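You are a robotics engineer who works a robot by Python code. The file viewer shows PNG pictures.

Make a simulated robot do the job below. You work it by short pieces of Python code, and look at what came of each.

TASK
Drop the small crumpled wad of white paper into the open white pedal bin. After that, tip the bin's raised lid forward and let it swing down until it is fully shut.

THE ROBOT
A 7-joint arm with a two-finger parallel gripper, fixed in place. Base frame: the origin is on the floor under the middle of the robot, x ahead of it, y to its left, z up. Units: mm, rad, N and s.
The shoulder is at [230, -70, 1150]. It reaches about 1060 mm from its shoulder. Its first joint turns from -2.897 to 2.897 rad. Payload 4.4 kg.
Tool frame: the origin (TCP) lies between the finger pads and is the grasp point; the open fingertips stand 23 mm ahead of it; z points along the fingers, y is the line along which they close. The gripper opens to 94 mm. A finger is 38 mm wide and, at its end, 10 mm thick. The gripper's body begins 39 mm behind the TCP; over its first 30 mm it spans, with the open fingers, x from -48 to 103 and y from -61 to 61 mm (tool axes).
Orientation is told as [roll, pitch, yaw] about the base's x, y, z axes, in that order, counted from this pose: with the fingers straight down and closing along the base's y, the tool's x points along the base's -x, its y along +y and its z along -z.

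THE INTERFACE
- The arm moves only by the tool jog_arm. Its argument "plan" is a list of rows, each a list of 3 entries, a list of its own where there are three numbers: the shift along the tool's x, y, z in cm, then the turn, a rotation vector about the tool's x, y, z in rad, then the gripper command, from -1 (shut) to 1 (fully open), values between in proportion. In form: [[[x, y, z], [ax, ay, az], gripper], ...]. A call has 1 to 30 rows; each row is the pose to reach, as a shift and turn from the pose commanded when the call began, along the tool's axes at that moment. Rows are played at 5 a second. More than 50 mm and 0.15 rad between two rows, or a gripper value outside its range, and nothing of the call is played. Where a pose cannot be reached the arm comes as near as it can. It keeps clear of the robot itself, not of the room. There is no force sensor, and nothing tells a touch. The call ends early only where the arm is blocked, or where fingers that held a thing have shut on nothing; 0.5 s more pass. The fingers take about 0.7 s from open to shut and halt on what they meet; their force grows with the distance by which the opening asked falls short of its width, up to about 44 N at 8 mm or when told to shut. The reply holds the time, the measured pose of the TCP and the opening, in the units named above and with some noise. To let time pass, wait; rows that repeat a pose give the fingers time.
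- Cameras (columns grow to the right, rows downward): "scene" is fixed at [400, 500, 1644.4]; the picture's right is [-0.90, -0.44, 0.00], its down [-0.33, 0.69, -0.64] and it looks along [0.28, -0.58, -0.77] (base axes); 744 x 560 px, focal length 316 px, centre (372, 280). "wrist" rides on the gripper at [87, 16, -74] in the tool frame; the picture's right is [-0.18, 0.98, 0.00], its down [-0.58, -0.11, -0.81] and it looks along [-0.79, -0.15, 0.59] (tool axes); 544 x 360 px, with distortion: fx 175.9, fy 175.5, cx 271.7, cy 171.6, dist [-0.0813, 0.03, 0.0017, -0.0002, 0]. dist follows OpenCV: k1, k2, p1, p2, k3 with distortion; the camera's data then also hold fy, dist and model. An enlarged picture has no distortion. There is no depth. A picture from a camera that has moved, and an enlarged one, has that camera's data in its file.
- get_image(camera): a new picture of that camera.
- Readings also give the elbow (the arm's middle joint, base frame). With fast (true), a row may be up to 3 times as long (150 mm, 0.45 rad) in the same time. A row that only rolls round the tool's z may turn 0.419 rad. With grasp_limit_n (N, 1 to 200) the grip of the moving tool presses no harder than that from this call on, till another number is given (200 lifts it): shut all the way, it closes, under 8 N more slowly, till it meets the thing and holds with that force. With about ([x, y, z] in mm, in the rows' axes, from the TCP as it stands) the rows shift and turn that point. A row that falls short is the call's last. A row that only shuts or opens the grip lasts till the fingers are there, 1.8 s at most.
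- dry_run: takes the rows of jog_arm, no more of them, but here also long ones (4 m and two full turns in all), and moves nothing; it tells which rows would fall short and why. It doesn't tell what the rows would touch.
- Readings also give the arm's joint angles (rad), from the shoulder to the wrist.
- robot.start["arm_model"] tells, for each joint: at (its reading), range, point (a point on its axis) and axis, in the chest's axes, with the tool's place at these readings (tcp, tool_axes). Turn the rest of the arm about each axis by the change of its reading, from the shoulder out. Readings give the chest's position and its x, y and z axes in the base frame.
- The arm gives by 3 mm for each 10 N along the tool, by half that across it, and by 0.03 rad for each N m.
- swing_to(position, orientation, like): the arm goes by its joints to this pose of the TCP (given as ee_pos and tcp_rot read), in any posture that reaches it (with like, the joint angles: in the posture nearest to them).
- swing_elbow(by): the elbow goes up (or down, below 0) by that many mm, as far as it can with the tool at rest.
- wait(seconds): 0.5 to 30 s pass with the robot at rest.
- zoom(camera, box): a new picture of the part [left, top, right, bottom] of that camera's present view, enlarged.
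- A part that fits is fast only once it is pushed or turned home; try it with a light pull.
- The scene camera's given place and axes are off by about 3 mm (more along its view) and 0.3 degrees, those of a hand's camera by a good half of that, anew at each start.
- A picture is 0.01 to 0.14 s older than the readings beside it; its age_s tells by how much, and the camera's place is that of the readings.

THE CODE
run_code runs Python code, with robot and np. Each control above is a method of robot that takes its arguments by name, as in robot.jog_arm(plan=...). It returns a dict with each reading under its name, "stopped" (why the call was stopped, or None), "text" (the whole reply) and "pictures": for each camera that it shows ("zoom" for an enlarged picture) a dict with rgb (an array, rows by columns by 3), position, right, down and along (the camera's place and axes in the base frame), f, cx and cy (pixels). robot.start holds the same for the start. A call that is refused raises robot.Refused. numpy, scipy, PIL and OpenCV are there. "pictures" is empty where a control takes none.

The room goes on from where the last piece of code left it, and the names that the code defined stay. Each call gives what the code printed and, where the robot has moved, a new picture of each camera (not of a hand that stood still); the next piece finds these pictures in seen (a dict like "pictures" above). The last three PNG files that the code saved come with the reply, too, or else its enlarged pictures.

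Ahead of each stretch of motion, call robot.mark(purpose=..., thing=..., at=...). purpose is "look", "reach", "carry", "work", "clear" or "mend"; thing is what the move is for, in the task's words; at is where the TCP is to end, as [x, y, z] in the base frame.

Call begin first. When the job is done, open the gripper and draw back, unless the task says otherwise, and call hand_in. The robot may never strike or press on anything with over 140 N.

Request:
begin()

```text
The code runs in /workdir/runs/start0.
t: 0.0
ee_pos: [545.7, 49.3, 1370.5]
tcp_rot: [-0.002, 0.002, 0.0]
opening: 94.1
joint angles: [-0.269, -0.253, 0.075, 2.075, 0.019, 1.318, 0.337]
elbow: [158.9, -86.4, 1611.6]
chest position: [231.8, -0.6, 1148.7]
chest axes: [[1.0, 0.0, -0.0009], [0.0, 1.0, 0.0002], [0.0009, -0.0002, 1.0]]
at 0 s; pictures: scene, wrist
```

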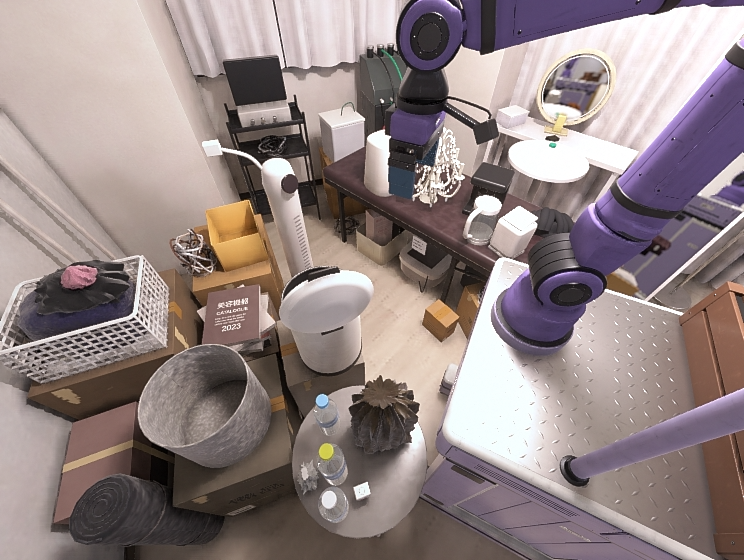

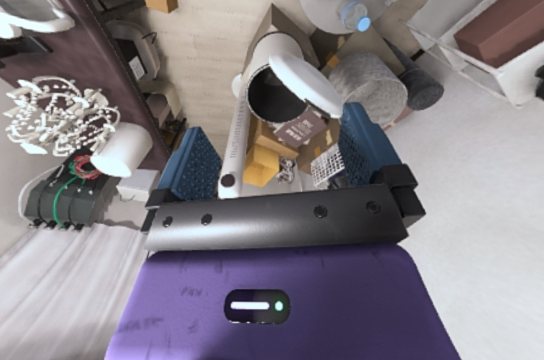

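```python
print(robot.start.keys())
print(robot.start['text'])
print(robot.start['arm_model'])
for k,p in robot.start['pictures'].items():
    print(k,{a:b for a,b in p.items() if a!='rgb'})
z1=robot.zoom(camera='scene',box=[270,370,450,550])
z2=robot.zoom(camera='scene',box=[250,240,410,400])
z3=robot.zoom(camera='wrist',box=[220,0,400,150])
```

```text
dict_keys(['stopped', 'text', 't', 'ee_pos', 'tcp_rot', 'opening', 'joint angles', 'elbow', 'chest position', 'chest axes', 'pictures', 'arm_model'])
t: 0.0
ee_pos: [545.7, 49.3, 1370.5]
tcp_rot: [-0.002, 0.002, 0.0]
opening: 94.1
joint angles: [-0.269, -0.253, 0.075, 2.075, 0.019, 1.318, 0.337]
elbow: [158.9, -86.4, 1611.6]
chest position: [231.8, -0.6, 1148.7]
chest axes: [[1.0, 0.0, -0.0009], [0.0, 1.0, 0.0002], [0.0009, -0.0002, 1.0]]
{'at': [-0.26948, -0.25237, 0.0754, 2.07555, 0.01955, 1.31772, 0.33755], 'range': [[-2.86234, 2.86234], [-1.46608, 2.05949], [-2.56563, 2.56563], [0.03491, 2.56563], [-2.86234, 2.86234], [-2.00713, 2.00713], [-3.00197, 3.00197]], 'point': [[-0.9, -69.8, -159.5], [-1.1, -69.8, 0.5], [-34.9, -79.1, 136.0], [-75.7, -87.0, 462.5], [54.9, -40.3, 470.0], [311.8, 49.9, 399.8], [311.9, 49.9, 329.8]], 'axis': [[0.0009, -0.0002, -1.0], [-0.2662, 0.9639, -0.0004], [-0.2416, -0.0663, 0.9681], [-0.3358, 0.9417, -0.0193], [0.9137, 0.3207, -0.2496], [-0.3313, 0.9435, -0.0004], [0.0009, -0.0001, -1.0]], 'slides': [False, False, False, False, False, False, False], 'tcp': [312.0, 49.9, 222.8], 'tool_axes': [[-1.0, 0.0, -0.0009], [0.0, 1.0, -0.0001], [0.0009, -0.0001, -1.0]]}
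scene {'position': array([ 400. ,  500. , 1644.4]), 'right': array([-0.8993, -0.4373,  0.    ]), 'down': array([-0.3347,  0.6885, -0.6434]), 'along': array([ 0.2813, -0.5786, -0.7656]), 'f': 315.7, 'cx': 372.0, 'cy': 280.0, 'age_s': 0.046}
wrist {'position': array([ 457.5,   64.2, 1446. ]), 'right': array([ 0.1866,  0.9824, -0.0017]), 'down': array([ 0.5826, -0.1093,  0.8053]), 'along': array([ 0.791 , -0.1513, -0.5929]), 'f': 175.9, 'cx': 271.7, 'cy': 171.6, 'fy': 175.5, 'dist': array([-0.0813,  0.03  ,  0.0017, -0.0002,  0.    ]), 'model': 'radial', 'age_s': 0.037}
at 0 s; pictures: 002_zoom.png, 003_zoom.png, 004_zoom.png
```

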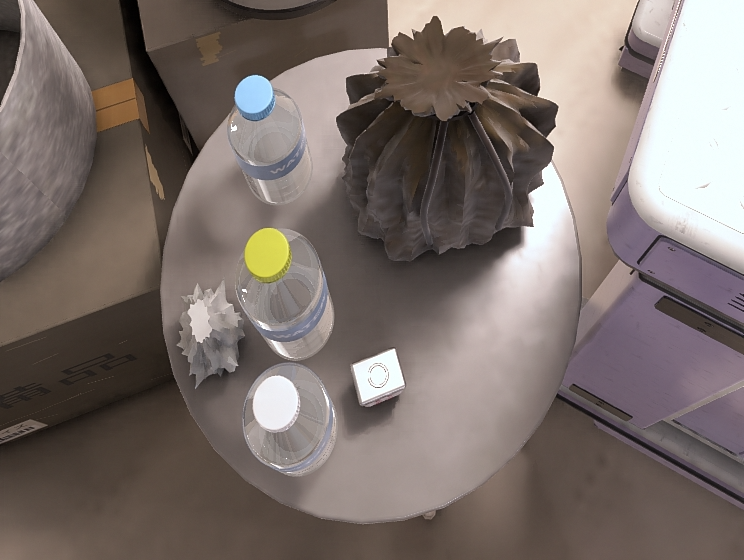

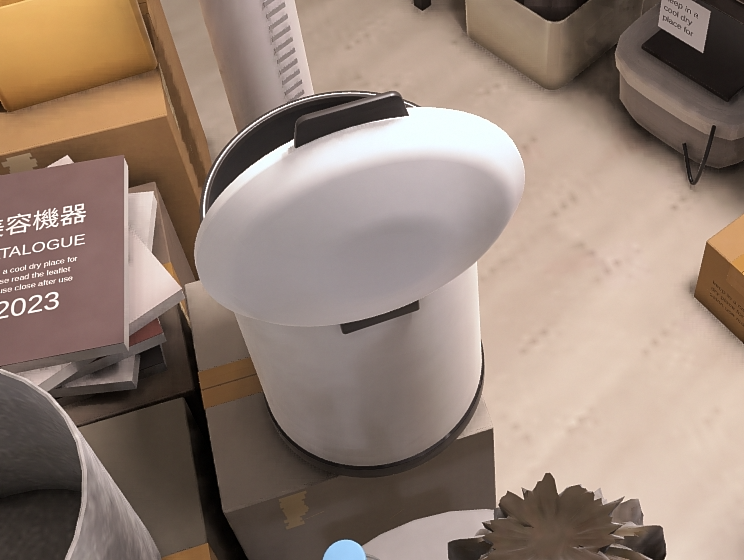

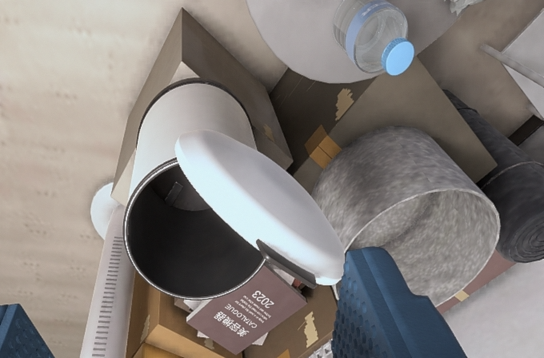

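```python
import cv2
from PIL import Image
from scipy.spatial.transform import Rotation as Rot
np.set_printoptions(precision=3,suppress=True)
def ray(p,u,v):
    fx=p['f']; fy=p.get('fy',fx)
    if 'dist' in p and p['dist'] is not None and np.any(p['dist']):
        K=np.array([[fx,0,p['cx']],[0,fy,p['cy']],[0,0,1]])
        x,y=cv2.undistortPointsIter(np.array([[[u,v]]],float),K,np.array(p['dist']),None,None,(3,100,1e-9))[0,0]
    else:
        x=(u-p['cx'])/fx;y=(v-p['cy'])/fy
    d=x*np.array(p['right'])+y*np.array(p['down'])+np.array(p['along'])
    return np.array(p['position'],float),d/np.linalg.norm(d)
def tri(*rs):
    A=np.zeros((3,3));b=np.zeros(3)
    for o,d in rs:
        M=np.eye(3)-np.outer(d,d);A+=M;b+=M@o
    X=np.linalg.solve(A,b)
    return X,[float(np.linalg.norm(np.cross(X-o,d))) for o,d in rs]
def atz(r,z):
    o,d=r;return o+d*(z-o[2])/d[2]
def proj(p,X):
    X=np.atleast_2d(X)-np.array(p['position'])
    c=np.c_[X@np.array(p['right']),X@np.array(p['down']),X@np.array(p['along'])]
    fx=p['f']; fy=p.get('fy',fx)
    x=c[:,0]/c[:,2];y=c[:,1]/c[:,2]
    if 'dist' in p and p['dist'] is not None:
        k1,k2,p1,p2,k3=p['dist'];r2=x*x+y*y
        s=1+k1*r2+k2*r2**2+k3*r2**3
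        x,y=x*s+2*p1*x*y+p2*(r2+2*x*x),y*s+p1*(r2+2*y*y)+2*p2*x*y
    return np.c_[fx*x+p['cx'],fy*y+p['cy']]
Z1=z1['pictures']['zoom'];Z2=z2['pictures']['zoom'];Z3=z3['pictures']['zoom']
for Z in (Z1,Z2,Z3): print({a:b for a,b in Z.items() if a!='rgb'},Z['rgb'].shape)
print('blue cap',tri(ray(Z1,254,94),ray(Z3,399,57)))
print('tab right end/left', tri(ray(Z2,398,94),ray(Z3,258,241)), tri(ray(Z2,297,120),ray(Z3,314,285)))
z4=robot.zoom(camera='wrist',box=[300,0,400,66])
z5=robot.zoom(camera='scene',box=[275,435,375,535])
z6=robot.zoom(camera='wrist',box=[235,40,350,130])
```

```text
{'position': array([ 400. ,  500. , 1644.4]), 'right': array([-0.899, -0.437,  0.   ]), 'down': array([-0.335,  0.689, -0.643]), 'along': array([ 0.281, -0.579, -0.766]), 'f': 982.3, 'cx': 409.3, 'cy': -280.0, 'age_s': 0.046} (560, 744, 3)
{'position': array([ 400. ,  500. , 1644.4]), 'right': array([-0.899, -0.437,  0.   ]), 'down': array([-0.335,  0.689, -0.643]), 'along': array([ 0.281, -0.579, -0.766]), 'f': 1105.1, 'cx': 519.0, 'cy': 140.0, 'age_s': 0.046} (560, 744, 3)
{'position': array([ 457.5,   64.2, 1446. ]), 'right': array([ 0.187,  0.982, -0.002]), 'down': array([ 0.583, -0.109,  0.805]), 'along': array([ 0.791, -0.151, -0.593]), 'f': 391.4, 'cx': 181.5, 'cy': 406.7, 'age_s': 0.037} (358, 544, 3)
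blue cap (array([638.314, 298.692, 821.239]), [2.716048495797442, 2.716048495797403])
tab right end/left (array([ 678.477,   95.608, 1105.313]), [7.801401596566398, 7.801401596566207]) (array([ 724.947,  148.536, 1115.37 ]), [2.973354839161688, 2.9733548391617175])
at 0 s; pictures: 005_zoom.png, 006_zoom.png, 007_zoom.png
```

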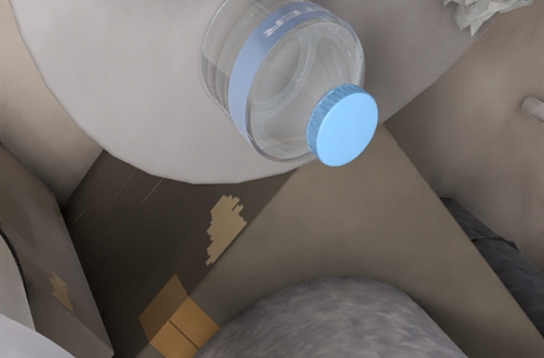

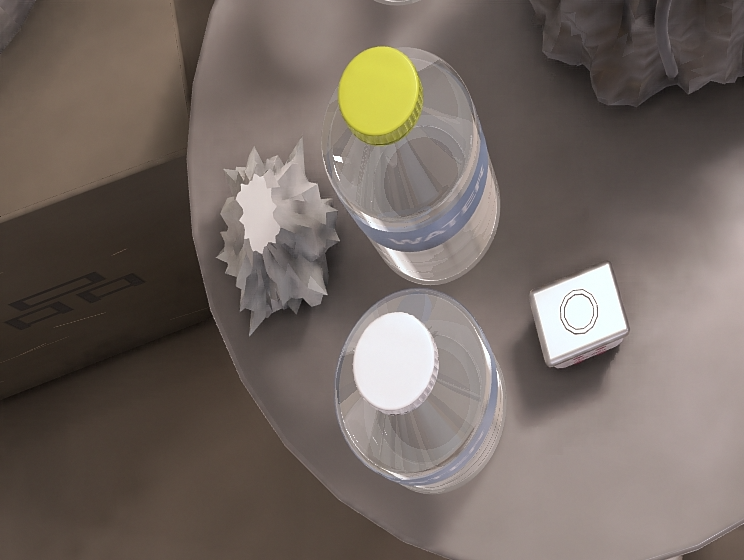

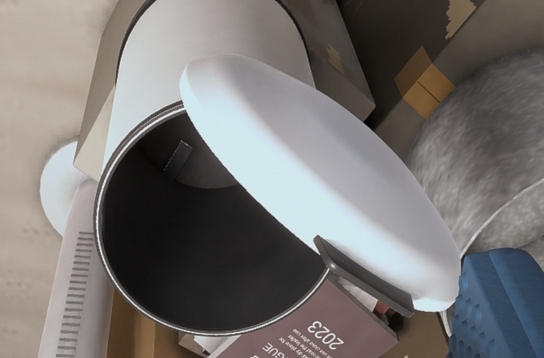

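```python
from scipy.optimize import least_squares
Z4=z4['pictures']['zoom'];Z5=z5['pictures']['zoom'];Z6=z6['pictures']['zoom']
def fitcircle(obs,x0):
    rs=[ray(p,u,v) for p,u,v in obs]
    def f(x):
        return [np.linalg.norm(atz(r,x[2])[:2]-x[:2])-x[3] for r in rs]
    s=least_squares(f,x0);return s.x,s.fun
tab=[(Z1,161,290),(Z1,175,205),(Z1,195,160),(Z1,290,68),(Z1,345,49),(Z1,178,380),(Z1,230,465),(Z1,300,513),(Z1,370,523),(Z1,460,503),(Z1,530,437),(Z1,570,350),(Z1,581,270),(Z1,565,190),
(Z4,16,0),(Z4,45,75),(Z4,100,146),(Z4,160,178),(Z4,220,184),(Z4,290,171),(Z4,400,108),(Z4,450,62)]
print(fitcircle(tab,[550,400,650,200]))
rim=[(Z6,95,225),(Z6,104,175),(Z6,135,130),(Z6,180,102),(Z6,108,275),(Z6,150,318),(Z6,215,336),(Z6,280,319),(Z6,325,277),(Z2,201,205),(Z2,215,162),(Z2,245,127),(Z2,290,102),(Z2,330,92),(Z2,370,91)]
print(fitcircle(rim,[750,80,900,100]))
```

```text
(array([523.492, 325.062, 604.338, 196.945]), array([ 1.527,  2.296,  2.88 ,  3.901,  4.964, -0.146,  0.617,  1.784,
        0.265,  2.678, -0.277, -2.194, -0.487, -0.327, -2.752, -1.756,
       -0.399, -0.647, -1.948, -1.982, -3.282, -4.714]))
(array([807.947,  25.117, 850.94 , 123.011]), array([-2.14 , -0.912,  0.841,  2.353, -2.118, -3.16 , -3.358, -3.489,
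       -3.244,  2.767,  3.039,  3.649,  2.541,  1.788,  1.442]))
at 0 s; pictures: none, as the robot has not moved
```

```python
for z in (604,630,660):
    print(z,'wad centre',atz(ray(Z5,277,238),z),'wad top',atz(ray(Z5,257,212),z),'wad wrist',atz(ray(Z4,485,0),z))
print('yellow cap',atz(ray(Z5,378,91),821),'white cap',atz(ray(Z5,393,361),821),'blue', atz(ray(Z1,254,94),821))
print('yellow base',atz(ray(Z5,437,215),604),'white base',atz(ray(Z5,440,420),604),'blue base',atz(ray(Z1,279,172),604))
print('cube',atz(ray(Z5,580,312),650))
print('bag top',atz(ray(Z1,440,68),800))
for uv in [(219,255),(340,238),(302,139),(250,334),(254,147),(327,294)]:
    print(uv,atz(ray(Z5,*uv),630))
print('basket', tri(ray(robot.start['pictures']['scene'],140,425),ray(Z3,499,215)))
print('lid hinge', [atz(ray(Z2,*uv),850) for uv in [(343,330),(418,307)]])
z7=robot.zoom(camera='scene',box=[40,300,380,560])
z8=robot.zoom(camera='wrist',box=[300,0,544,160])
z9=robot.zoom(camera='scene',box=[160,120,440,330])
```

```text
604 wad centre [626.349 447.155 604.   ] wad top [641.752 442.074 604.   ] wad wrist [644.713 457.774 604.   ]
630 wad centre [620.693 448.476 630.   ] wad top [635.711 443.521 630.   ] wad wrist [638.932 445.621 630.   ]
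660 wad centre [614.166 449.999 660.   ] wad top [628.74  445.192 660.   ] wad wrist [632.262 431.598 660.   ]
yellow cap [570.343 395.428 821.   ] white cap [516.664 472.76  821.   ] blue [641.214 298.482 821.   ]
yellow base [558.881 403.237 604.   ] white base [515.282 475.747 604.   ] blue base [641.643 300.297 604.   ]
cube [471.566 412.248 650.   ]
bag top [514.412 203.939 800.   ]
(219, 255) [642.235 466.858 630.   ]
(340, 238) [592.865 434.944 630.   ]
(302, 139) [633.115 406.751 630.   ]
(250, 334) [610.54  487.125 630.   ]
(254, 147) [652.984 420.385 630.   ]
(327, 294) [586.154 457.417 630.   ]
basket (array([943.742, 538.597, 817.08 ]), [57.24503958792809, 57.2450395879281])
lid hinge [array([732.711, 145.891, 850.   ]), array([688.096,  99.877, 850.   ])]
at 0 s; pictures: 008_zoom.png, 009_zoom.png, 010_zoom.png
```

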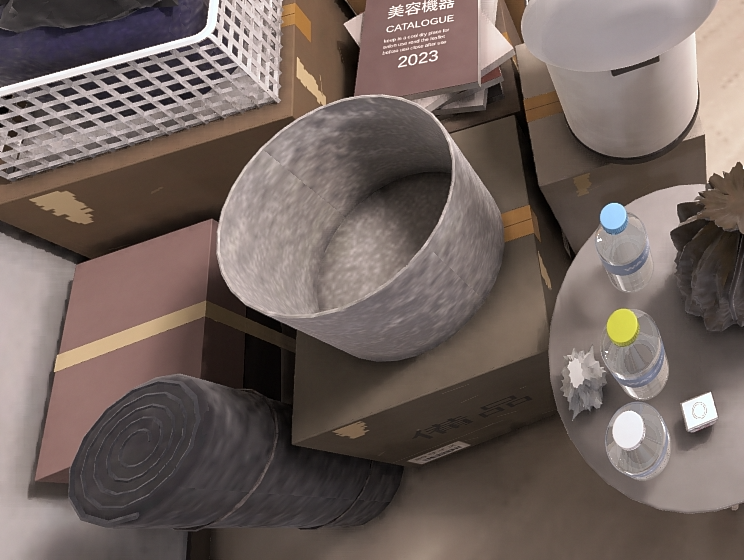

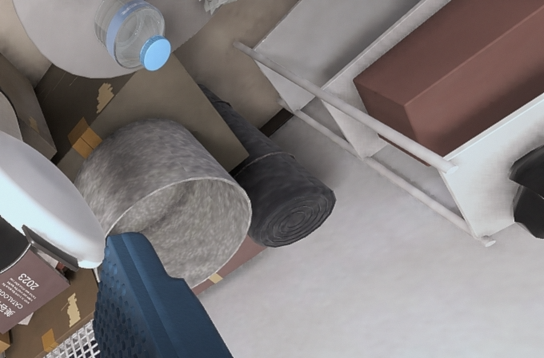

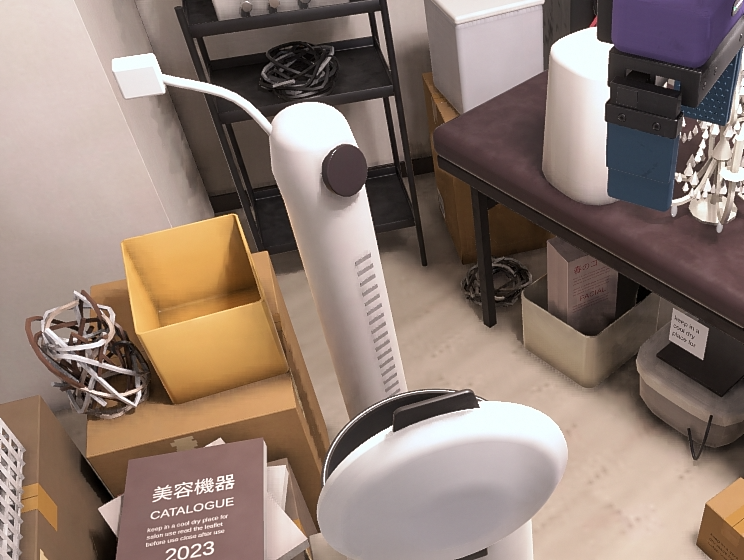

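```python
def topdown(p,z,xr,yr,s=4,name='td.png',grid=20):
    xs=np.arange(xr[0],xr[1],1/s);ys=np.arange(yr[1],yr[0],-1/s)
    X,Y=np.meshgrid(xs,ys)
    uv=proj(p,np.c_[X.ravel(),Y.ravel(),np.full(X.size,z)]).astype(np.float32)
    im=cv2.remap(np.ascontiguousarray(p['rgb']),uv[:,0].reshape(X.shape),uv[:,1].reshape(X.shape),cv2.INTER_CUBIC)
    ov=im.copy()
    for x in range(int(np.ceil(xr[0]/grid)*grid),xr[1],grid):
        c=int((x-xr[0])*s);cv2.line(ov,(c,0),(c,im.shape[0]),(0,255,0),1);cv2.putText(im,str(x),(c+2,12),0,0.4,(255,255,0));cv2.putText(ov,str(x),(c+2,12),0,0.4,(255,255,0))
    for y in range(int(np.ceil(yr[0]/grid)*grid),yr[1],grid):
        r=int((yr[1]-y)*s);cv2.line(ov,(0,r),(im.shape[1],r),(0,255,0),1);cv2.putText(im,str(y),(2,r-2),0,0.4,(255,255,0));cv2.putText(ov,str(y),(2,r-2),0,0.4,(255,255,0))
    im=cv2.addWeighted(im,0.75,ov,0.25,0)
    Image.fromarray(im).save(name)
z10=robot.zoom(camera='scene',box=[265,435,385,525]);Z10=z10['pictures']['zoom']
topdown(Z10,630,(470,690),(350,530))
Z7=z7['pictures']['zoom'];Z8=z8['pictures']['zoom'];Z9=z9['pictures']['zoom']
print('cart foot',atz(ray(Z8,238,45),0),atz(ray(Z8,282,103),0))
for z in (800,1000,1100,1200): print(z,atz(ray(Z8,448,170),z),atz(ray(Z8,488,241),z))
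bas=[(Z7,218,240),(Z7,240,175),(Z7,300,115),(Z7,380,95),(Z7,440,125),(Z7,452,180),(Z7,425,255),(Z7,360,305),(Z7,290,317),(Z7,235,290),(Z8,251,210),(Z8,230,185),(Z8,180,180),(Z8,130,203),(Z8,235,255),(Z8,200,283)]
print('basket',fitcircle(bas,[930,450,800,150]))
print('steamer knob',tri(ray(Z9,345,170),ray(robot.start['pictures']['wrist'],228,180)))
z11=robot.zoom(camera='scene',box=[360,70,520,220]);Image.fromarray(z11['pictures']['zoom']['rgb']).save('grip.png')
```

```text
cart foot [894.093 837.011  -0.   ] [1076.593 1038.15     0.   ]
800 [887.842 816.639 800.   ] [1056.083 1006.535  800.   ]
1000 [ 754.609  583.686 1000.   ] [ 870.763  714.79  1000.   ]
1100 [ 687.993  467.209 1100.   ] [ 778.103  568.918 1100.   ]
1200 [ 621.376  350.733 1200.   ] [ 685.443  423.046 1200.   ]
basket (array([990.336, 417.401, 765.637, 146.714]), array([-1.278,  0.419,  4.92 , -0.762, -4.32 , -6.214,  2.84 ,  0.943,
       -3.031, -3.591,  2.955, -2.248,  2.092,  5.798,  4.843, -3.366]))
steamer knob (array([1107.34 , -274.195,  985.949]), [5.088363102870981, 5.088363102871246])
at 0 s; pictures: td.png, grip.png
```

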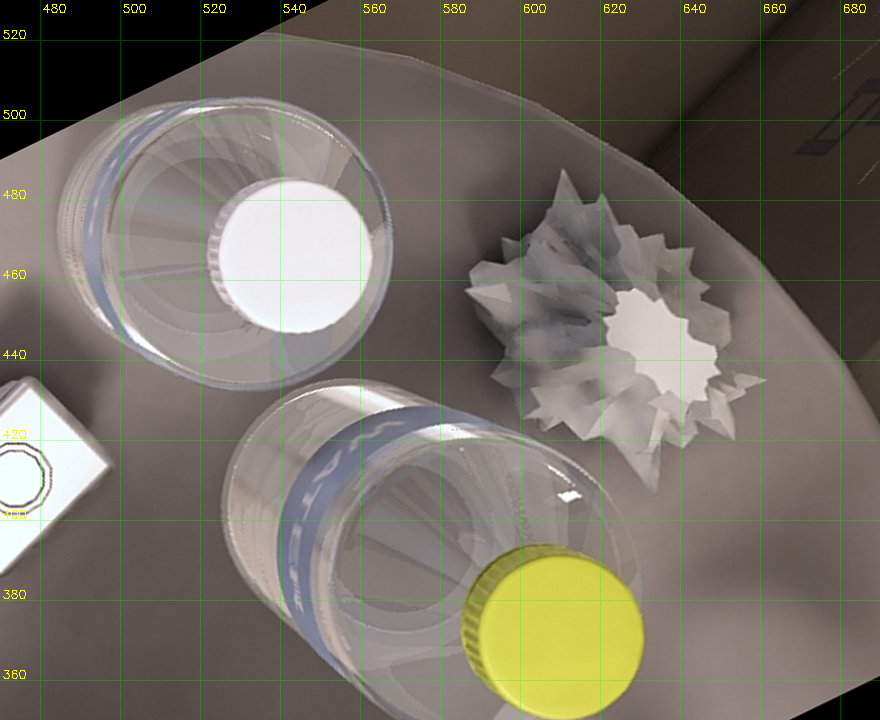

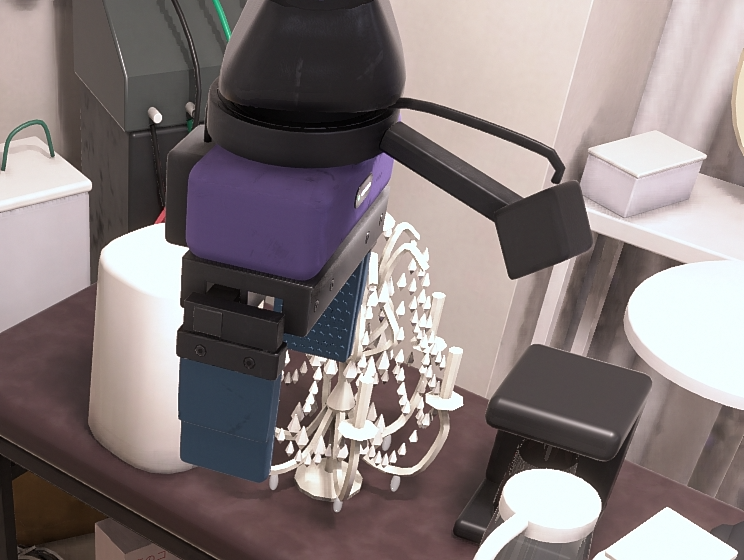

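```python
AM=robot.start['arm_model']
CH=np.array(robot.start['chest position']);CA=np.array(robot.start['chest axes']).T
Q0=np.array(AM['at']);RNG=np.array(AM['range']);PT=np.array(AM['point']);AX=np.array(AM['axis']);AX/=np.linalg.norm(AX,axis=1)[:,None]
def fk(q,full=False):
    R=np.eye(3);t=np.zeros(3);pts=[]
    for i in range(7):
        pts.append(CH+CA@(R@PT[i]+t))
        Ri=Rot.from_rotvec(AX[i]*(q[i]-Q0[i])).as_matrix();ti=PT[i]-Ri@PT[i]
        t=R@ti+t;R=R@Ri
    p=CH+CA@(R@np.array(AM['tcp'])+t);Rt=CA@R@np.array(AM['tool_axes']).T
    return (p,Rt,np.array(pts)) if full else (p,Rt)
R0=np.diag([-1.,1,-1])
def rpy2R(r): return Rot.from_euler('xyz',r).as_matrix()@R0
def R2rpy(R): return Rot.from_matrix(R@R0.T).as_euler('xyz')
def ik(p,R,q0,w=2.):
    def f(q):
        pp,RR=fk(q);return np.r_[pp-p,300*Rot.from_matrix(RR@R.T).as_rotvec(),w*(q-q0)]
    s=least_squares(f,np.clip(q0,RNG[:,0]+.011,RNG[:,1]-.011),bounds=(RNG[:,0]+.01,RNG[:,1]-.01));return s.x,np.linalg.norm(s.fun[:6])
def boxpts(x,y,z,st=6):
    g=[np.linspace(a,b,max(2,int(abs(b-a)/st)+1)) for a,b in (x,y,z)]
    P=np.array(np.meshgrid(*g)).reshape(3,-1).T
    m=np.zeros(len(P),bool)
    for i,(a,b) in enumerate((x,y,z)): m|=np.isclose(P[:,i],a)|np.isclose(P[:,i],b)
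    return P[m]
def toolpts(op=94):
    h=op/2
    a=np.linspace(0,2*np.pi,24,endpoint=False)
    cyl=np.array([[r*np.cos(t),r*np.sin(t),z] for z,r in [(-90,45),(-110,45),(-130,45),(-150,55),(-177,60),(-200,55),(-220,40)] for t in a])
    return np.vstack([boxpts((-19,19),(h,h+10),(0,23)),boxpts((-19,19),(-h-10,-h),(0,23)),boxpts((-19,19),(h,h+14),(-45,0)),boxpts((-19,19),(-h-14,-h),(-45,0)),
      boxpts((-30,30),(-61,61),(-95,-39)),boxpts((-48,-30),(-45,45),(-95,-39)),boxpts((75,118),(-5,38),(-110,-58)),boxpts((40,80),(0,25),(-115,-75)),cyl])
TP=toolpts()
BOT=[(562,400,35,860),(516,473,32,825),(641,299,32,825)]
def clear(p,R,T=None):
    W=p+(TP if T is None else T)@R.T;out=[]
    for x,y,r,h in BOT:
        dr=np.hypot(W[:,0]-x,W[:,1]-y)-r;dz=W[:,2]-h
        d=np.where(dz<0,dr,np.hypot(np.maximum(dr,0),dz));out.append(d.min())
    return np.array(out),W[:,2].min()-604
def mkR(camang,tilt,tdir):
    Rz=Rot.from_euler('z',np.radians(camang-180)).as_matrix()
    ax=np.array([-np.sin(np.radians(tdir)),np.cos(np.radians(tdir)),0])
    return Rot.from_rotvec(ax*np.radians(tilt)).as_matrix()@Rz@R0
G=np.array([622,449,642.])
q_start=np.array(robot.start['joint angles'])
for cam in (20,37,60,80,100,120,270,290,310,330,350,370):
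  for tilt in (0,15,25,35):
    R=mkR(cam,tilt,37)
    q0=q_start.copy();q0[0]=-0.85;q0[1]=1;q0[3]=1;q0[6]=np.clip(-np.radians(cam-180)+0.92,-2.9,2.9)
    q,e=ik(G,R,q0)
    print(cam,tilt,clear(G,R),q,round(e,1))
```

```text
20 0 (array([-16.821,  13.542,  54.521]), np.float64(15.0)) [-1.244  1.468 -0.48   1.394  1.063  0.554  2.992] 0.1
20 15 (array([ 1.602, 23.134, 56.205]), np.float64(6.767750374223624)) [-1.478  1.817 -1.115  1.229  1.554  1.299  2.992] 5.0
20 25 (array([10.894, 30.62 , 56.95 ]), np.float64(2.4330232455982923)) [-1.445  1.878 -1.205  1.148  1.566  1.508  2.992] 21.7
20 35 (array([17.652, 28.302, 56.786]), np.float64(-0.8210192921033013)) [-1.405  1.93  -1.283  1.061  1.568  1.697  2.992] 37.6
37 0 (array([-17.332,  11.981,  51.463]), np.float64(15.0)) [-1.075  1.407 -0.221  1.394  0.58   0.406  2.992] 0.0
37 15 (array([ 6.137, 18.921, 57.944]), np.float64(10.86614413840357)) [-1.125  1.495 -0.37   1.212  0.666  0.824  2.992] 0.0
37 25 (array([15.386, 18.461, 56.483]), np.float64(9.1251739250838)) [-1.151  1.585 -0.495  1.064  0.753  1.112  2.992] 0.1
37 35 (array([25.457, 16.913, 55.508]), np.float64(8.261550690683293)) [-1.175  1.708 -0.682  0.886  0.907  1.422  2.992] 0.1
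60 0 (array([-16.237,  10.856,  54.025]), np.float64(15.0)) [-0.936  1.39  -0.015  1.394  0.042  0.358  2.988] 0.0
60 15 (array([ 0.527, 13.713, 60.673]), np.float64(5.492732957535168)) [-0.883  1.455  0.04   1.212  0.036  0.729  2.958] 0.0
60 25 (array([ 9.63 , 13.118, 65.983]), np.float64(0.35108354863132263)) [-0.864  1.521  0.061  1.064  0.045  0.983  2.942] 0.0
60 35 (array([17.198, 13.114, 65.065]), np.float64(-3.646622585168643)) [-0.853  1.608  0.077  0.885  0.056  1.247  2.934] 0.0
80 0 (array([-22.955,  15.563,  59.273]), np.float64(15.0)) [-0.922  1.39   0.005  1.394 -0.014  0.358  2.681] 0.0
80 15 (array([-10.839,  16.337,  72.025]), np.float64(2.12592156249832)) [-0.869  1.456  0.064  1.212 -0.004  0.729  2.633] 0.0
80 25 (array([-0.592, 14.879, 77.225]), np.float64(-5.146487075723826)) [-0.852  1.522  0.084  1.064  0.014  0.982  2.609] 0.0
80 35 (array([ 1.105, 14.241, 80.47 ]), np.float64(-11.107911537326004)) [-0.844  1.608  0.097  0.885  0.033  1.246  2.596] 0.0
100 0 (array([-24.756,   9.029,  59.316]), np.float64(15.0)) [-0.922  1.39   0.005  1.394 -0.014  0.358  2.332] 0.0
100 15 (array([-16.529,  14.347,  76.173]), np.float64(0.4064405374941771)) [-0.869  1.456  0.064  1.212 -0.004  0.729  2.284] 0.0
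100 25 (array([-16.7  ,  13.92 ,  80.312]), np.float64(-7.954178764700941)) [-0.852  1.522  0.084  1.064  0.014  0.982  2.26 ] 0.0
100 35 (array([-15.378,  14.019,  85.191]), np.float64(-14.918503599067094)) [-0.844  1.608  0.097  0.885  0.033  1.246  2.247] 0.0
120 0 (array([-19.537,  15.65 ,  59.984]), np.float64(15.0)) [-0.922  1.39   0.005  1.394 -0.014  0.358  1.983] 0.0
120 15 (array([-19.465,  20.306,  64.222]), np.float64(0.5416846709756555)) [-0.869  1.456  0.064  1.212 -0.004  0.728  1.935] 0.0
120 25 (array([-19.763,  25.684,  68.156]), np.float64(-7.733342463493159)) [-0.852  1.522  0.084  1.064  0.014  0.982  1.911] 0.0
120 35 (array([-18.191,  26.521,  73.26 ]), np.float64(-14.61878512939677)) [-0.844  1.608  0.097  0.885  0.033  1.246  1.898] 0.0
270 0 (array([-16.237,  13.   ,   2.928]), np.float64(15.0)) [-0.922  1.39   0.005  1.394 -0.014  0.358 -0.635] 0.0
270 15 (array([-7.414, 13.856, 10.409]), np.float64(1.0422248271225953)) [-0.869  1.456  0.064  1.212 -0.004  0.729 -0.683] 0.0
270 25 (array([-7.634, 12.689, 19.035]), np.float64(-6.916024670521438)) [-0.852  1.522  0.084  1.064  0.014  0.982 -0.707] 0.0
270 35 (array([-6.732, 12.358, 29.207]), np.float64(-13.509523487156798)) [-0.844  1.608  0.097  0.885  0.033  1.246 -0.72 ] 0.0
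290 0 (array([-22.764,   9.88 ,  -2.505]), np.float64(15.0)) [-0.922  1.39   0.005  1.394 -0.014  0.358 -0.984] 0.0
290 15 (array([-21.478,  16.779,   4.609]), np.float64(0.2378866775310371)) [-0.869  1.456  0.064  1.212 -0.004  0.729 -1.032] 0.0
290 25 (array([-21.663,  18.754,  14.084]), np.float64(-8.22940557144193)) [-0.852  1.522  0.084  1.064  0.014  0.982 -1.056] 0.0
290 35 (array([-19.91 ,  19.012,  26.343]), np.float64(-15.292040725334573)) [-0.844  1.608  0.097  0.885  0.033  1.246 -1.069] 0.0
310 0 (array([-18.508,  11.765,  12.801]), np.float64(15.0)) [-0.922  1.39   0.005  1.394 -0.014  0.358 -1.333] 0.0
310 15 (array([-18.528,  18.849,  28.504]), np.float64(0.7938731651920534)) [-0.869  1.456  0.064  1.212 -0.004  0.729 -1.381] 0.0
310 25 (array([-18.902,  25.498,  39.727]), np.float64(-7.321551039819042)) [-0.852  1.522  0.084  1.064  0.014  0.982 -1.405] 0.0
310 35 (array([-17.413,  33.439,  51.125]), np.float64(-14.059902850296567)) [-0.844  1.608  0.097  0.885  0.033  1.246 -1.418] 0.0
330 0 (array([-23.286,  16.785,  50.427]), np.float64(15.0)) [-0.922  1.39   0.005  1.394 -0.014  0.358 -1.682] 0.0
330 15 (array([-21.285,  28.565,  58.29 ]), np.float64(0.2823428321510164)) [-0.869  1.456  0.064  1.212 -0.004  0.729 -1.73 ] 0.0
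330 25 (array([-21.48 ,  32.886,  62.707]), np.float64(-8.156814380242167)) [-0.852  1.522  0.084  1.064  0.014  0.982 -1.754] 0.0
330 35 (array([-19.745,  39.063,  62.825]), np.float64(-15.193520144166769)) [-0.844  1.608  0.097  0.885  0.033  1.246 -1.767] 0.0
350 0 (array([-21.084,  16.838,  52.717]), np.float64(15.0)) [-0.922  1.39   0.005  1.394 -0.014  0.358 -2.031] 0.0
350 15 (array([-9.786, 36.253, 55.85 ]), np.float64(1.6405056723467624)) [-0.869  1.456  0.064  1.212 -0.004  0.729 -2.079] 0.0
350 25 (array([-6.508, 42.291, 55.771]), np.float64(-5.939108884663142)) [-0.852  1.522  0.084  1.064  0.014  0.982 -2.103] 0.0
350 35 (array([-5.668, 48.995, 55.341]), np.float64(-12.183655852474658)) [-0.844  1.608  0.097  0.885  0.033  1.246 -2.116] 0.0
370 0 (array([-17.51 ,  17.74 ,  58.026]), np.float64(15.0)) [-0.922  1.39   0.005  1.394 -0.014  0.358 -2.38 ] 0.0
370 15 (array([-4.448, 30.007, 58.559]), np.float64(4.7045472029033135)) [-0.869  1.456  0.064  1.212 -0.004  0.729 -2.428] 0.0
370 25 (array([ 4.673, 37.219, 58.712]), np.float64(-0.9359225656960461)) [-0.852  1.522  0.084  1.064  0.014  0.982 -2.452] 0.0
370 35 (array([ 9.655, 36.522, 57.842]), np.float64(-5.393344029664149)) [-0.844  1.608  0.097  0.885  0.033  1.246 -2.466] 0.0
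at 0 s; pictures: none, as the robot has not moved
```

```python
S=robot.start['pictures']['scene']
for z in (800,850,900,950): print(z,atz(ray(S,530,322),z),atz(ray(S,574,470),z),atz(ray(S,445,440),z),atz(ray(S,500,260),z))
for z in (1100,1200,1300,1400): print(z,atz(ray(S,744,408),z))
cur={'p':np.array(robot.start['ee_pos']),'R':rpy2R(robot.start['tcp_rot'])}
def rows_from(poses,base=None):
    b=base or cur;out=[]
    for p,R,g in poses:
        d=b['R'].T@(np.array(p)-b['p'])/10
        rv=Rot.from_matrix(b['R'].T@R).as_rotvec()
        out.append([[float(x) for x in d],[float(x) for x in rv],float(g)])
    return out
def ease(t,a=0.2):
    v=1/(1-a)
    return np.where(t<a,v*t*t/(2*a),np.where(t>1-a,1-v*(1-t)**2/(2*a),v*(t-a/2)))
def steps(poses):
    P=[(cur['p'],cur['R'])]+[(p,R) for p,R,g in poses]
    return max(np.linalg.norm(a[0]-b[0]) for a,b in zip(P,P[1:])),max(Rot.from_matrix(a[1].T@b[1]).magnitude() for a,b in zip(P,P[1:]))
for cam in (35,392):
    Rg=mkR(cam,30,35);pre=G-220*Rg[:,2]
    n=30;ps=[]
    for s in ease(np.arange(1,n+1)/n,0.1):
        c=np.array([pre[0],pre[1],1250.])
        p=(1-s)**2*cur['p']+2*s*(1-s)*c+s*s*pre
        ps.append((p,mkR(180+(cam-180)*s,30*s,35),1))
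    print(cam,pre,steps(ps))
    pp=ps[1::2]+[(G-k*Rg[:,2],Rg,1) for k in (150,100,50,0)]
    try: print(robot.dry_run(plan=rows_from(pp))['text'])
    except robot.Refused as e: print('ref',e)
```

```text
800 [ 188.398 -200.225  800.   ] [ 37.028 174.756 800.   ] [325.532 244.147 800.   ] [ 327.638 -431.398  800.   ]
850 [ 200.928 -158.762  850.   ] [ 58.521 194.015 850.   ] [329.941 259.297 850.   ] [ 331.923 -376.247  850.   ]
900 [ 213.458 -117.3    900.   ] [ 80.013 213.274 900.   ] [334.351 274.447 900.   ] [ 336.208 -321.095  900.   ]
950 [225.987 -75.837 950.   ] [101.506 232.533 950.   ] [338.76  289.597 950.   ] [ 340.493 -265.944  950.   ]
1100 [ -84.794   67.894 1100.   ]
1200 [   4.257  147.267 1200.   ]
1300 [  93.308  226.64  1300.   ]
1400 [ 182.359  306.013 1400.   ]
35 [712.107 512.093 832.526] (np.float64(35.34422834907575), 0.09571431101245272)
every row is in reach
392 [712.107 512.093 832.526] (np.float64(35.34422834907575), 0.13840385330634827)
would fall short: row 13, 14, 15, 16 (row 13: joint 7 at its end (1 is at the shoulder); short by 3.0 mm and 0.279 rad; another posture of the arm reaches the last pose)
at 0 s; pictures: scene, wrist
```

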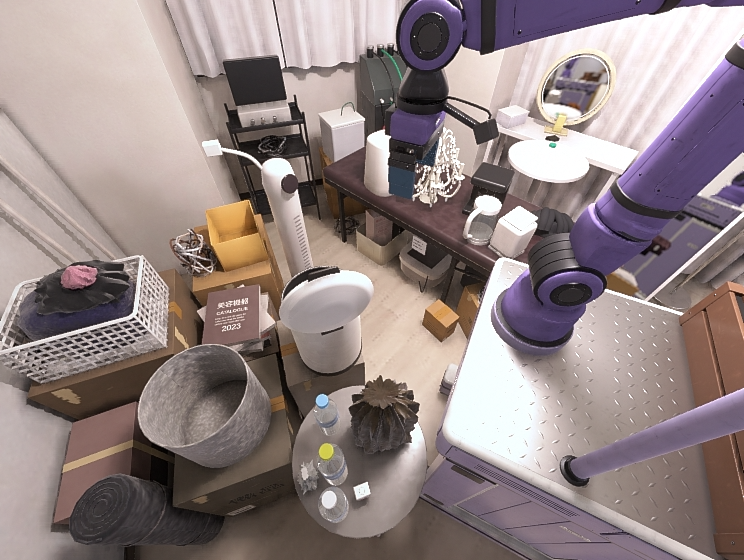

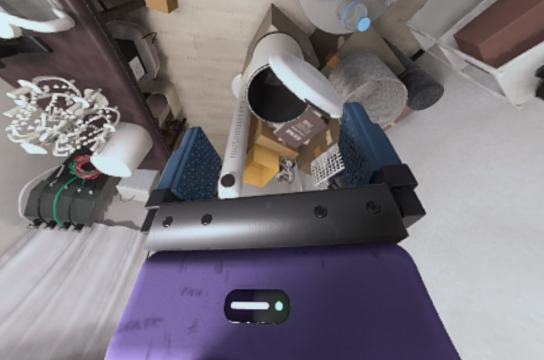

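```python
def play(poses,**kw):
    r=robot.jog_arm(plan=rows_from(poses),**kw)
    cur['p']=np.array(poses[-1][0],float);cur['R']=poses[-1][1]
    print(r['text']);print('cmd',cur['p'],R2rpy(cur['R']),'stopped',r['stopped'])
    return r
Rg=mkR(37,30,35);pre=G-200*Rg[:,2]
n=24;ps=[]
for s in ease(np.arange(1,n+1)/n,0.15):
    c=np.array([pre[0]+30,pre[1]+30,1200.])
    p=(1-s)**2*cur['p']+2*s*(1-s)*c+s*s*pre
    ps.append((p,mkR(180+(37-180)*s,30*s,35),1))
print(pre,steps(ps))
print([round(float(clear(p,R)[0].min())) for p,R,g in ps])
t=robot.dry_run(plan=rows_from(ps))['text'];print(t)
if 'every row' in t and steps(ps)[0]<50:
    robot.mark(purpose='reach',thing='small crumpled wad of white paper',at=[float(x) for x in G])
    r=play(ps)
```

```text
[703.915 506.358 815.205] (np.float64(48.04714258568335), 0.12500418332381363)
[547, 531, 506, 474, 443, 415, 389, 364, 341, 319, 298, 276, 251, 226, 203, 179, 157, 138, 124, 117, 115, 112, 113, 113]
every row is in reach
t: 6.0
ee_pos: [702.5, 508.7, 819.4]
tcp_rot: [-0.023, -0.523, -2.488]
opening: 94.1
joint angles: [-1.143, 1.567, -0.922, 0.756, 1.012, 1.663, 3.002]
elbow: [455.0, 342.1, 1121.7]
joints allow a turn about the tool's z of: [0.0, -6.283]
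chest position: [230.7, 1.2, 1149.9]
chest axes: [[1.0, 0.0, -0.0013], [0.0, 1.0, -0.0009], [0.0013, 0.0009, 1.0]]
cmd [703.915 506.358 815.205] [-0.02  -0.523 -2.49 ] stopped None
at 6 s; pictures: scene, wrist
```

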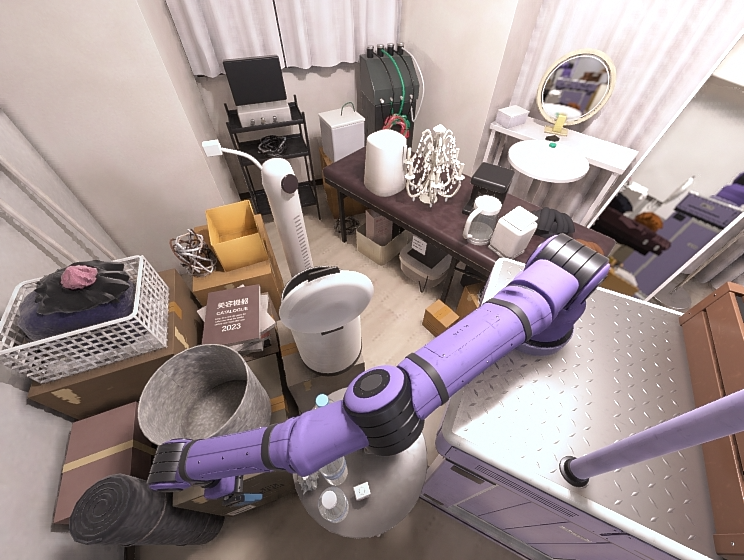

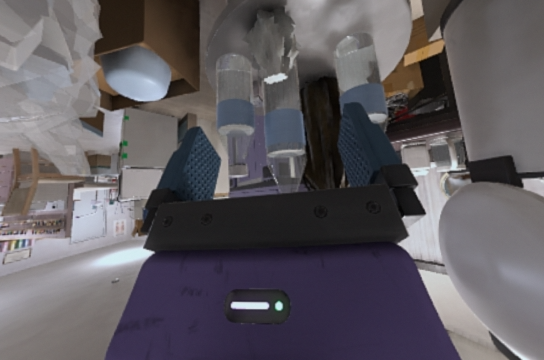

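```python
W1=seen['wrist'];S1=seen['scene']
a=robot.zoom(camera='wrist',box=[200,0,350,100]);A1=a['pictures']['zoom']
a=robot.zoom(camera='wrist',box=[0,0,270,200]);A2=a['pictures']['zoom']
a=robot.zoom(camera='wrist',box=[160,0,460,200]);A3=a['pictures']['zoom']
def save(p,name,s=2,gam=0.7):
    im=(255*(p['rgb']/255.)**gam).astype(np.uint8)
    Image.fromarray(cv2.resize(im,None,fx=s,fy=s,interpolation=cv2.INTER_CUBIC)).save(name)
save(A1,'a1.png');save(A2,'a2.png');save(A3,'a3.png')
print({a:b for a,b in A1.items() if a!='rgb'})
```

```text
{'position': array([802. , 560.8, 840.1]), 'right': array([ 0.461, -0.884,  0.07 ]), 'down': array([-0.134,  0.009,  0.991]), 'along': array([-0.877, -0.467, -0.114]), 'f': 571.6, 'cx': 260.2, 'cy': 595.3, 'age_s': 0.035}
at 6 s; pictures: a1.png, a2.png, a3.png
```

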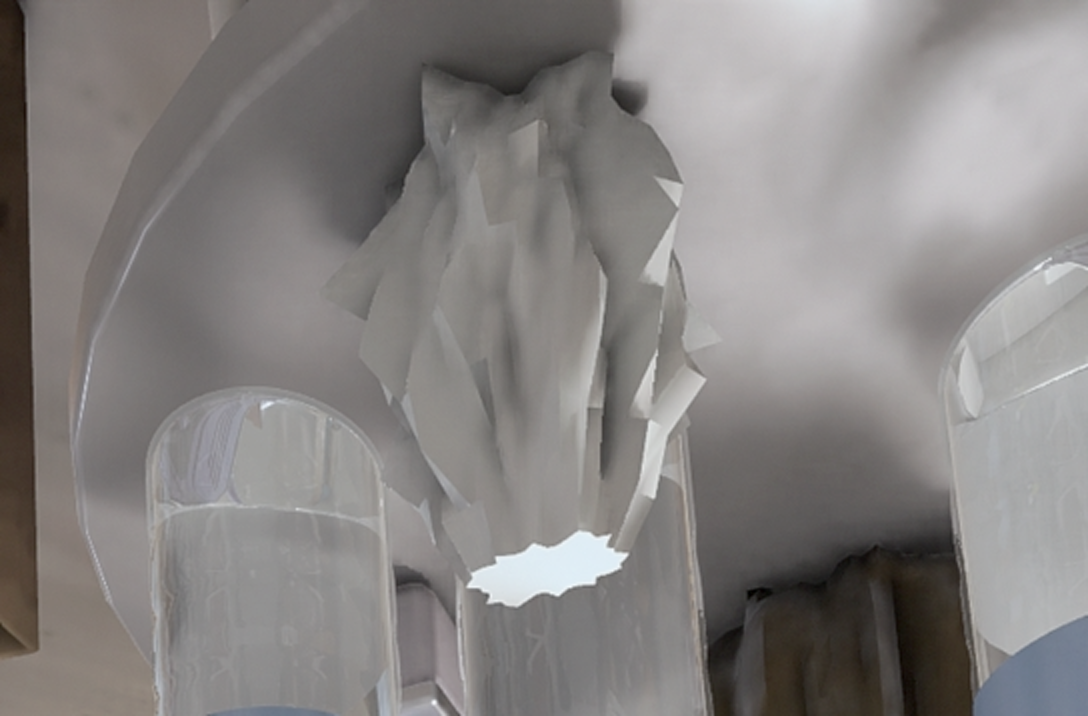

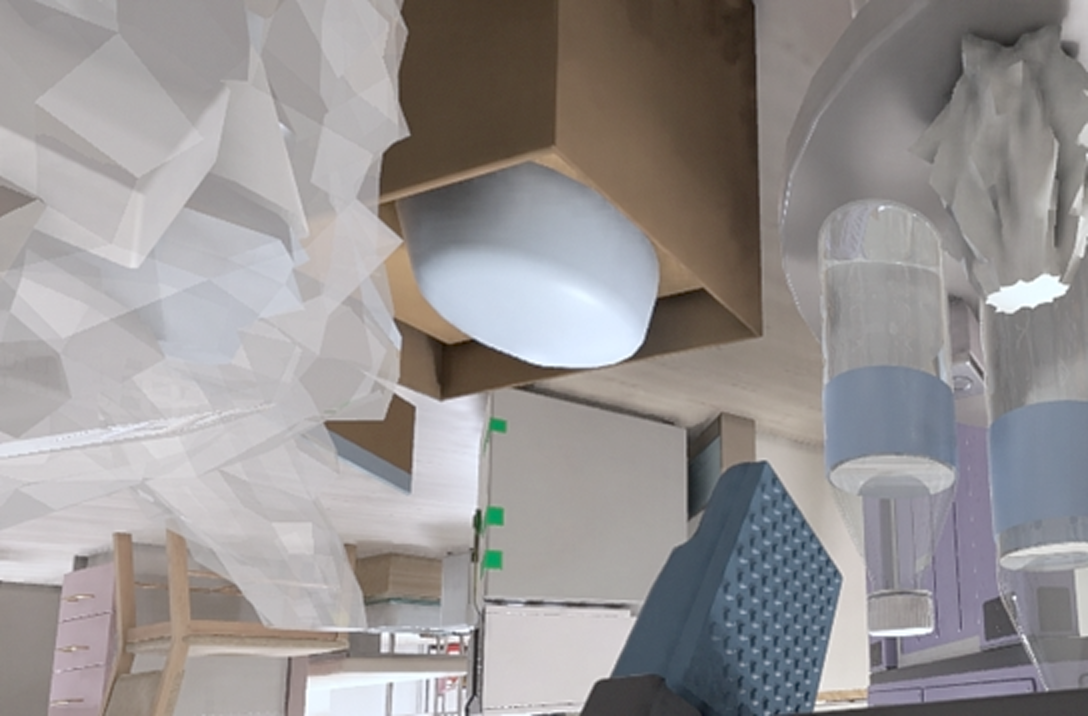

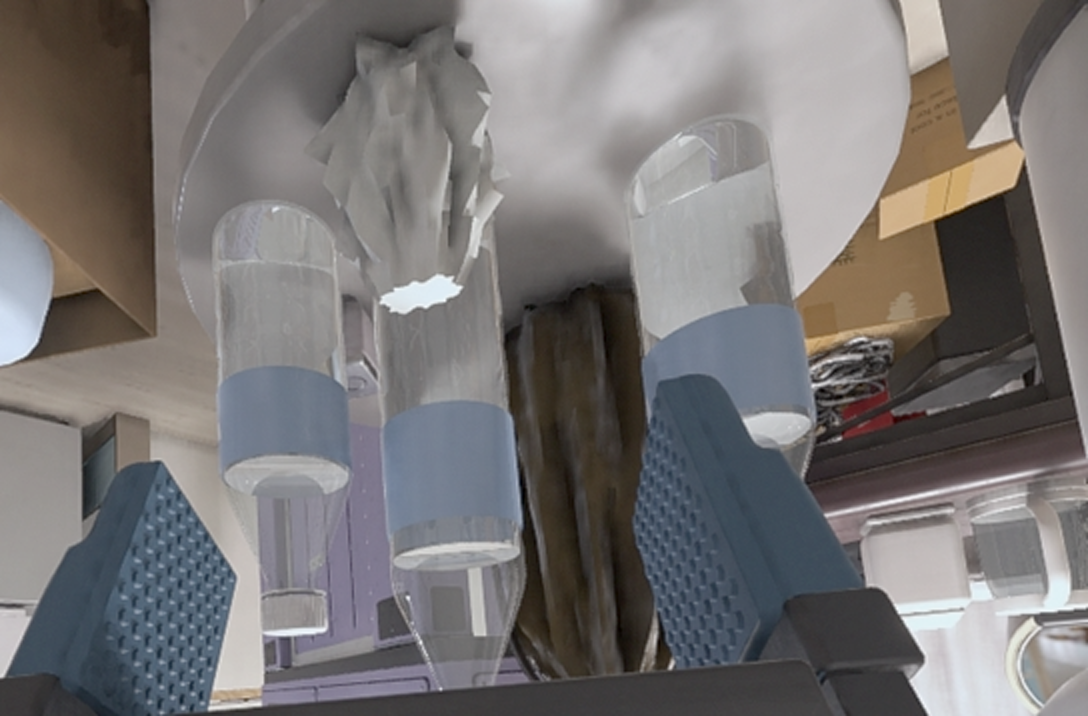

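```python
top=tri(ray(Z5,257,212),ray(A1,547/2,569/2));print('top',top)
print('spike L',tri(ray(Z5,250,334),ray(A1,322/2,295/2)))
print('spike R',tri(ray(Z5,302,139),ray(A1,722/2,342/2)))
print('white cap',tri(ray(Z5,393,361),ray(A3,294/2,631/2)))
print('base pts',[atz(ray(A1,u/2,v/2),604) for u,v in [(424,65),(612,53),(520,95)]])
# view of the wad on the vertical plane through its centre
def planeview(p,C,e1,e2,r1,r2,s=4,name='pv.png',grid=10,gam=0.7):
    a=np.arange(r1[0],r1[1],1/s);b=np.arange(r2[1],r2[0],-1/s)
    A,B=np.meshgrid(a,b)
    uv=proj(p,C+A.ravel()[:,None]*e1+B.ravel()[:,None]*e2).astype(np.float32)
    im=cv2.remap((255*(p['rgb']/255.)**gam).astype(np.uint8),uv[:,0].reshape(A.shape),uv[:,1].reshape(A.shape),cv2.INTER_CUBIC)
    ov=im.copy()
    for x in range(int(np.ceil(r1[0]/grid)*grid),r1[1],grid):
        c=int((x-r1[0])*s);cv2.line(ov,(c,0),(c,im.shape[0]),(0,255,0),1)
        for I in (im,ov): cv2.putText(I,str(x),(c+2,12),0,0.4,(255,255,0))
    for y in range(int(np.ceil(r2[0]/grid)*grid),r2[1],grid):
        r=int((r2[1]-y)*s);cv2.line(ov,(0,r),(im.shape[1],r),(0,255,0),1)
        for I in (im,ov): cv2.putText(I,str(y),(2,r-2),0,0.4,(255,255,0))
    Image.fromarray(cv2.addWeighted(im,0.8,ov,0.2,0)).save(name)
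e1=Rg[:,1].copy();e1[2]=0;print('tool y',Rg[:,1])
planeview(A3,np.array([620,449,0.]),e1,np.array([0,0,1.]),(-90,90),(560,760))
q=np.array(r['joint angles']);print(fk(q,True))
```

```text
top (array([621.057, 447.669, 691.449]), [0.807888998242168, 0.8078889982420963])
spike L (array([609.172, 487.747, 635.769]), [0.5736375729263372, 0.5736375729262547])
spike R (array([631.872, 407.194, 635.616]), [0.08514537001438464, 0.0851453700143611])
white cap (array([518.107, 472.858, 809.791]), [0.4892206650630398, 0.489220665063177])
base pts [array([633.   , 474.403, 604.   ]), array([649.484, 442.919, 604.   ]), array([635.748, 455.382, 604.   ])]
tool y [ 0.598 -0.801 -0.017]
(array([703.045, 507.087, 820.245]), array([[ 0.689,  0.599, -0.408],
       [ 0.529, -0.801, -0.282],
       [-0.496, -0.022, -0.868]]), array([[ 230.756,  -70.368,  989.187],
       [ 230.745,  -70.432, 1149.187],
       [ 288.832,   56.906, 1149.716],
       [ 454.645,  340.209, 1125.741],
       [ 550.387,  434.186, 1089.751],
       [ 775.269,  556.98 ,  973.944],
       [ 746.724,  537.259,  913.148]]))
at 6 s; pictures: pv.png
```

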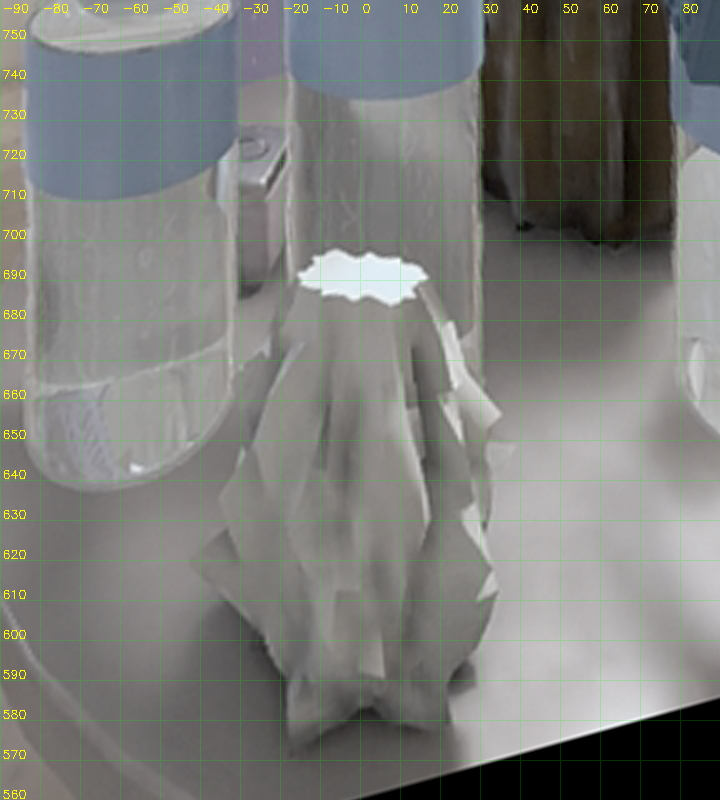

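```python
G=np.array([625.5,453.5,657.]);Rg=mkR(39,30,36)
def armclear(q):
    p,R,pts=fk(q,True)
    segs=[(pts[2],pts[3],55),(pts[3],pts[4],60),(pts[4],pts[5],50),(pts[5],pts[6],50)]
    out=[]
    for a,b,rad in segs:
        W=a+np.linspace(0,1,30)[:,None]*(b-a)
        out.append(clear(np.zeros(3),np.eye(3),W)[0].min()-rad)
    return np.array(out)
def slerp(Ra,Rb,s): return Ra@Rot.from_rotvec(s*Rot.from_matrix(Ra.T@Rb).as_rotvec()).as_matrix()
def line(p,R,n,g,a=0.3):
    return [(cur['p']+s*(np.array(p)-cur['p']),slerp(cur['R'],R,s),g) for s in ease(np.arange(1,n+1)/n,a)]
ps=line(G,Rg,10,1)
qq=q.copy()
for p,R,g in ps:
    qq,e=ik(p,R,qq);print(p,clear(p,R),armclear(qq),qq,round(e,1))
print(robot.dry_run(plan=rows_from(ps))['text'])
# yellow bottle from the silhouette in the hand camera
for u,v in [(385,440),(517,440)]:
    o,d=ray(A3,u/2,v/2);d2=d[:2]/np.linalg.norm(d[:2]);w=np.array([562,400])-o[:2];print('yellow edge dist',d2[0]*w[1]-d2[1]*w[0])
```

```text
[702.048 505.099 811.438] (array([118.392, 111.152, 129.176]), np.float64(177.01915110990797)) [214.144 156.906 138.765 148.529] [-1.154  1.598 -0.982  0.751  1.072  1.681  2.992] 0.0
[696.447 501.324 800.138] (array([111.283, 104.361, 123.406]), np.float64(165.68367449081677)) [212.684 150.88  129.427 139.693] [-1.169  1.604 -0.977  0.781  1.076  1.659  2.976] 0.0
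[687.112 495.031 781.304] (array([100.04 ,  93.066, 113.95 ]), np.float64(146.79126032021475)) [209.786 140.517 113.337 126.148] [-1.19   1.616 -0.969  0.826  1.085  1.625  2.952] 0.0
[675.91  487.48  758.703] (array([ 86.554,  79.56 , 102.922]), np.float64(124.12044179705356)) [205.652 127.693  93.471 112.104] [-1.212  1.632 -0.958  0.87   1.096  1.587  2.927] 0.0
[664.708 479.929 736.103] (array([73.075, 66.129, 92.326]), np.float64(101.4497104259301)) [200.956 114.614  73.262  98.618] [-1.232  1.651 -0.945  0.907  1.108  1.55   2.906] 0.0
[653.505 472.378 713.502] (array([59.605, 52.807, 82.285]), np.float64(78.77906783103549)) [195.823 101.435  52.82   85.135] [-1.249  1.671 -0.932  0.938  1.121  1.514  2.887] 0.0
[642.303 464.827 690.901] (array([46.149, 39.655, 72.956]), np.float64(56.10851563450092)) [190.362  88.318  32.497  71.657] [-1.264  1.693 -0.918  0.962  1.135  1.48   2.87 ] 0.0
[632.968 458.534 672.067] (array([34.928, 28.904, 65.874]), np.float64(37.216459027196606)) [185.633  77.574  15.942  60.431] [-1.276  1.712 -0.906  0.978  1.147  1.452  2.858] 0.0
[627.367 454.759 660.767] (array([28.19 , 22.594, 61.991]), np.float64(25.881256125211166)) [182.744  71.27    6.352  53.697] [-1.282  1.724 -0.898  0.986  1.154  1.436  2.851] 0.0
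[625.5 453.5 657. ] (array([25.944, 20.523, 60.766]), np.float64(22.102860379865547)) [181.776  69.201   3.22   51.453] [-1.284  1.728 -0.896  0.988  1.157  1.431  2.849] 0.0
every row is in reach
yellow edge dist 33.90593016701676
yellow edge dist -31.767287786477027
at 6 s; pictures: scene, wrist
```

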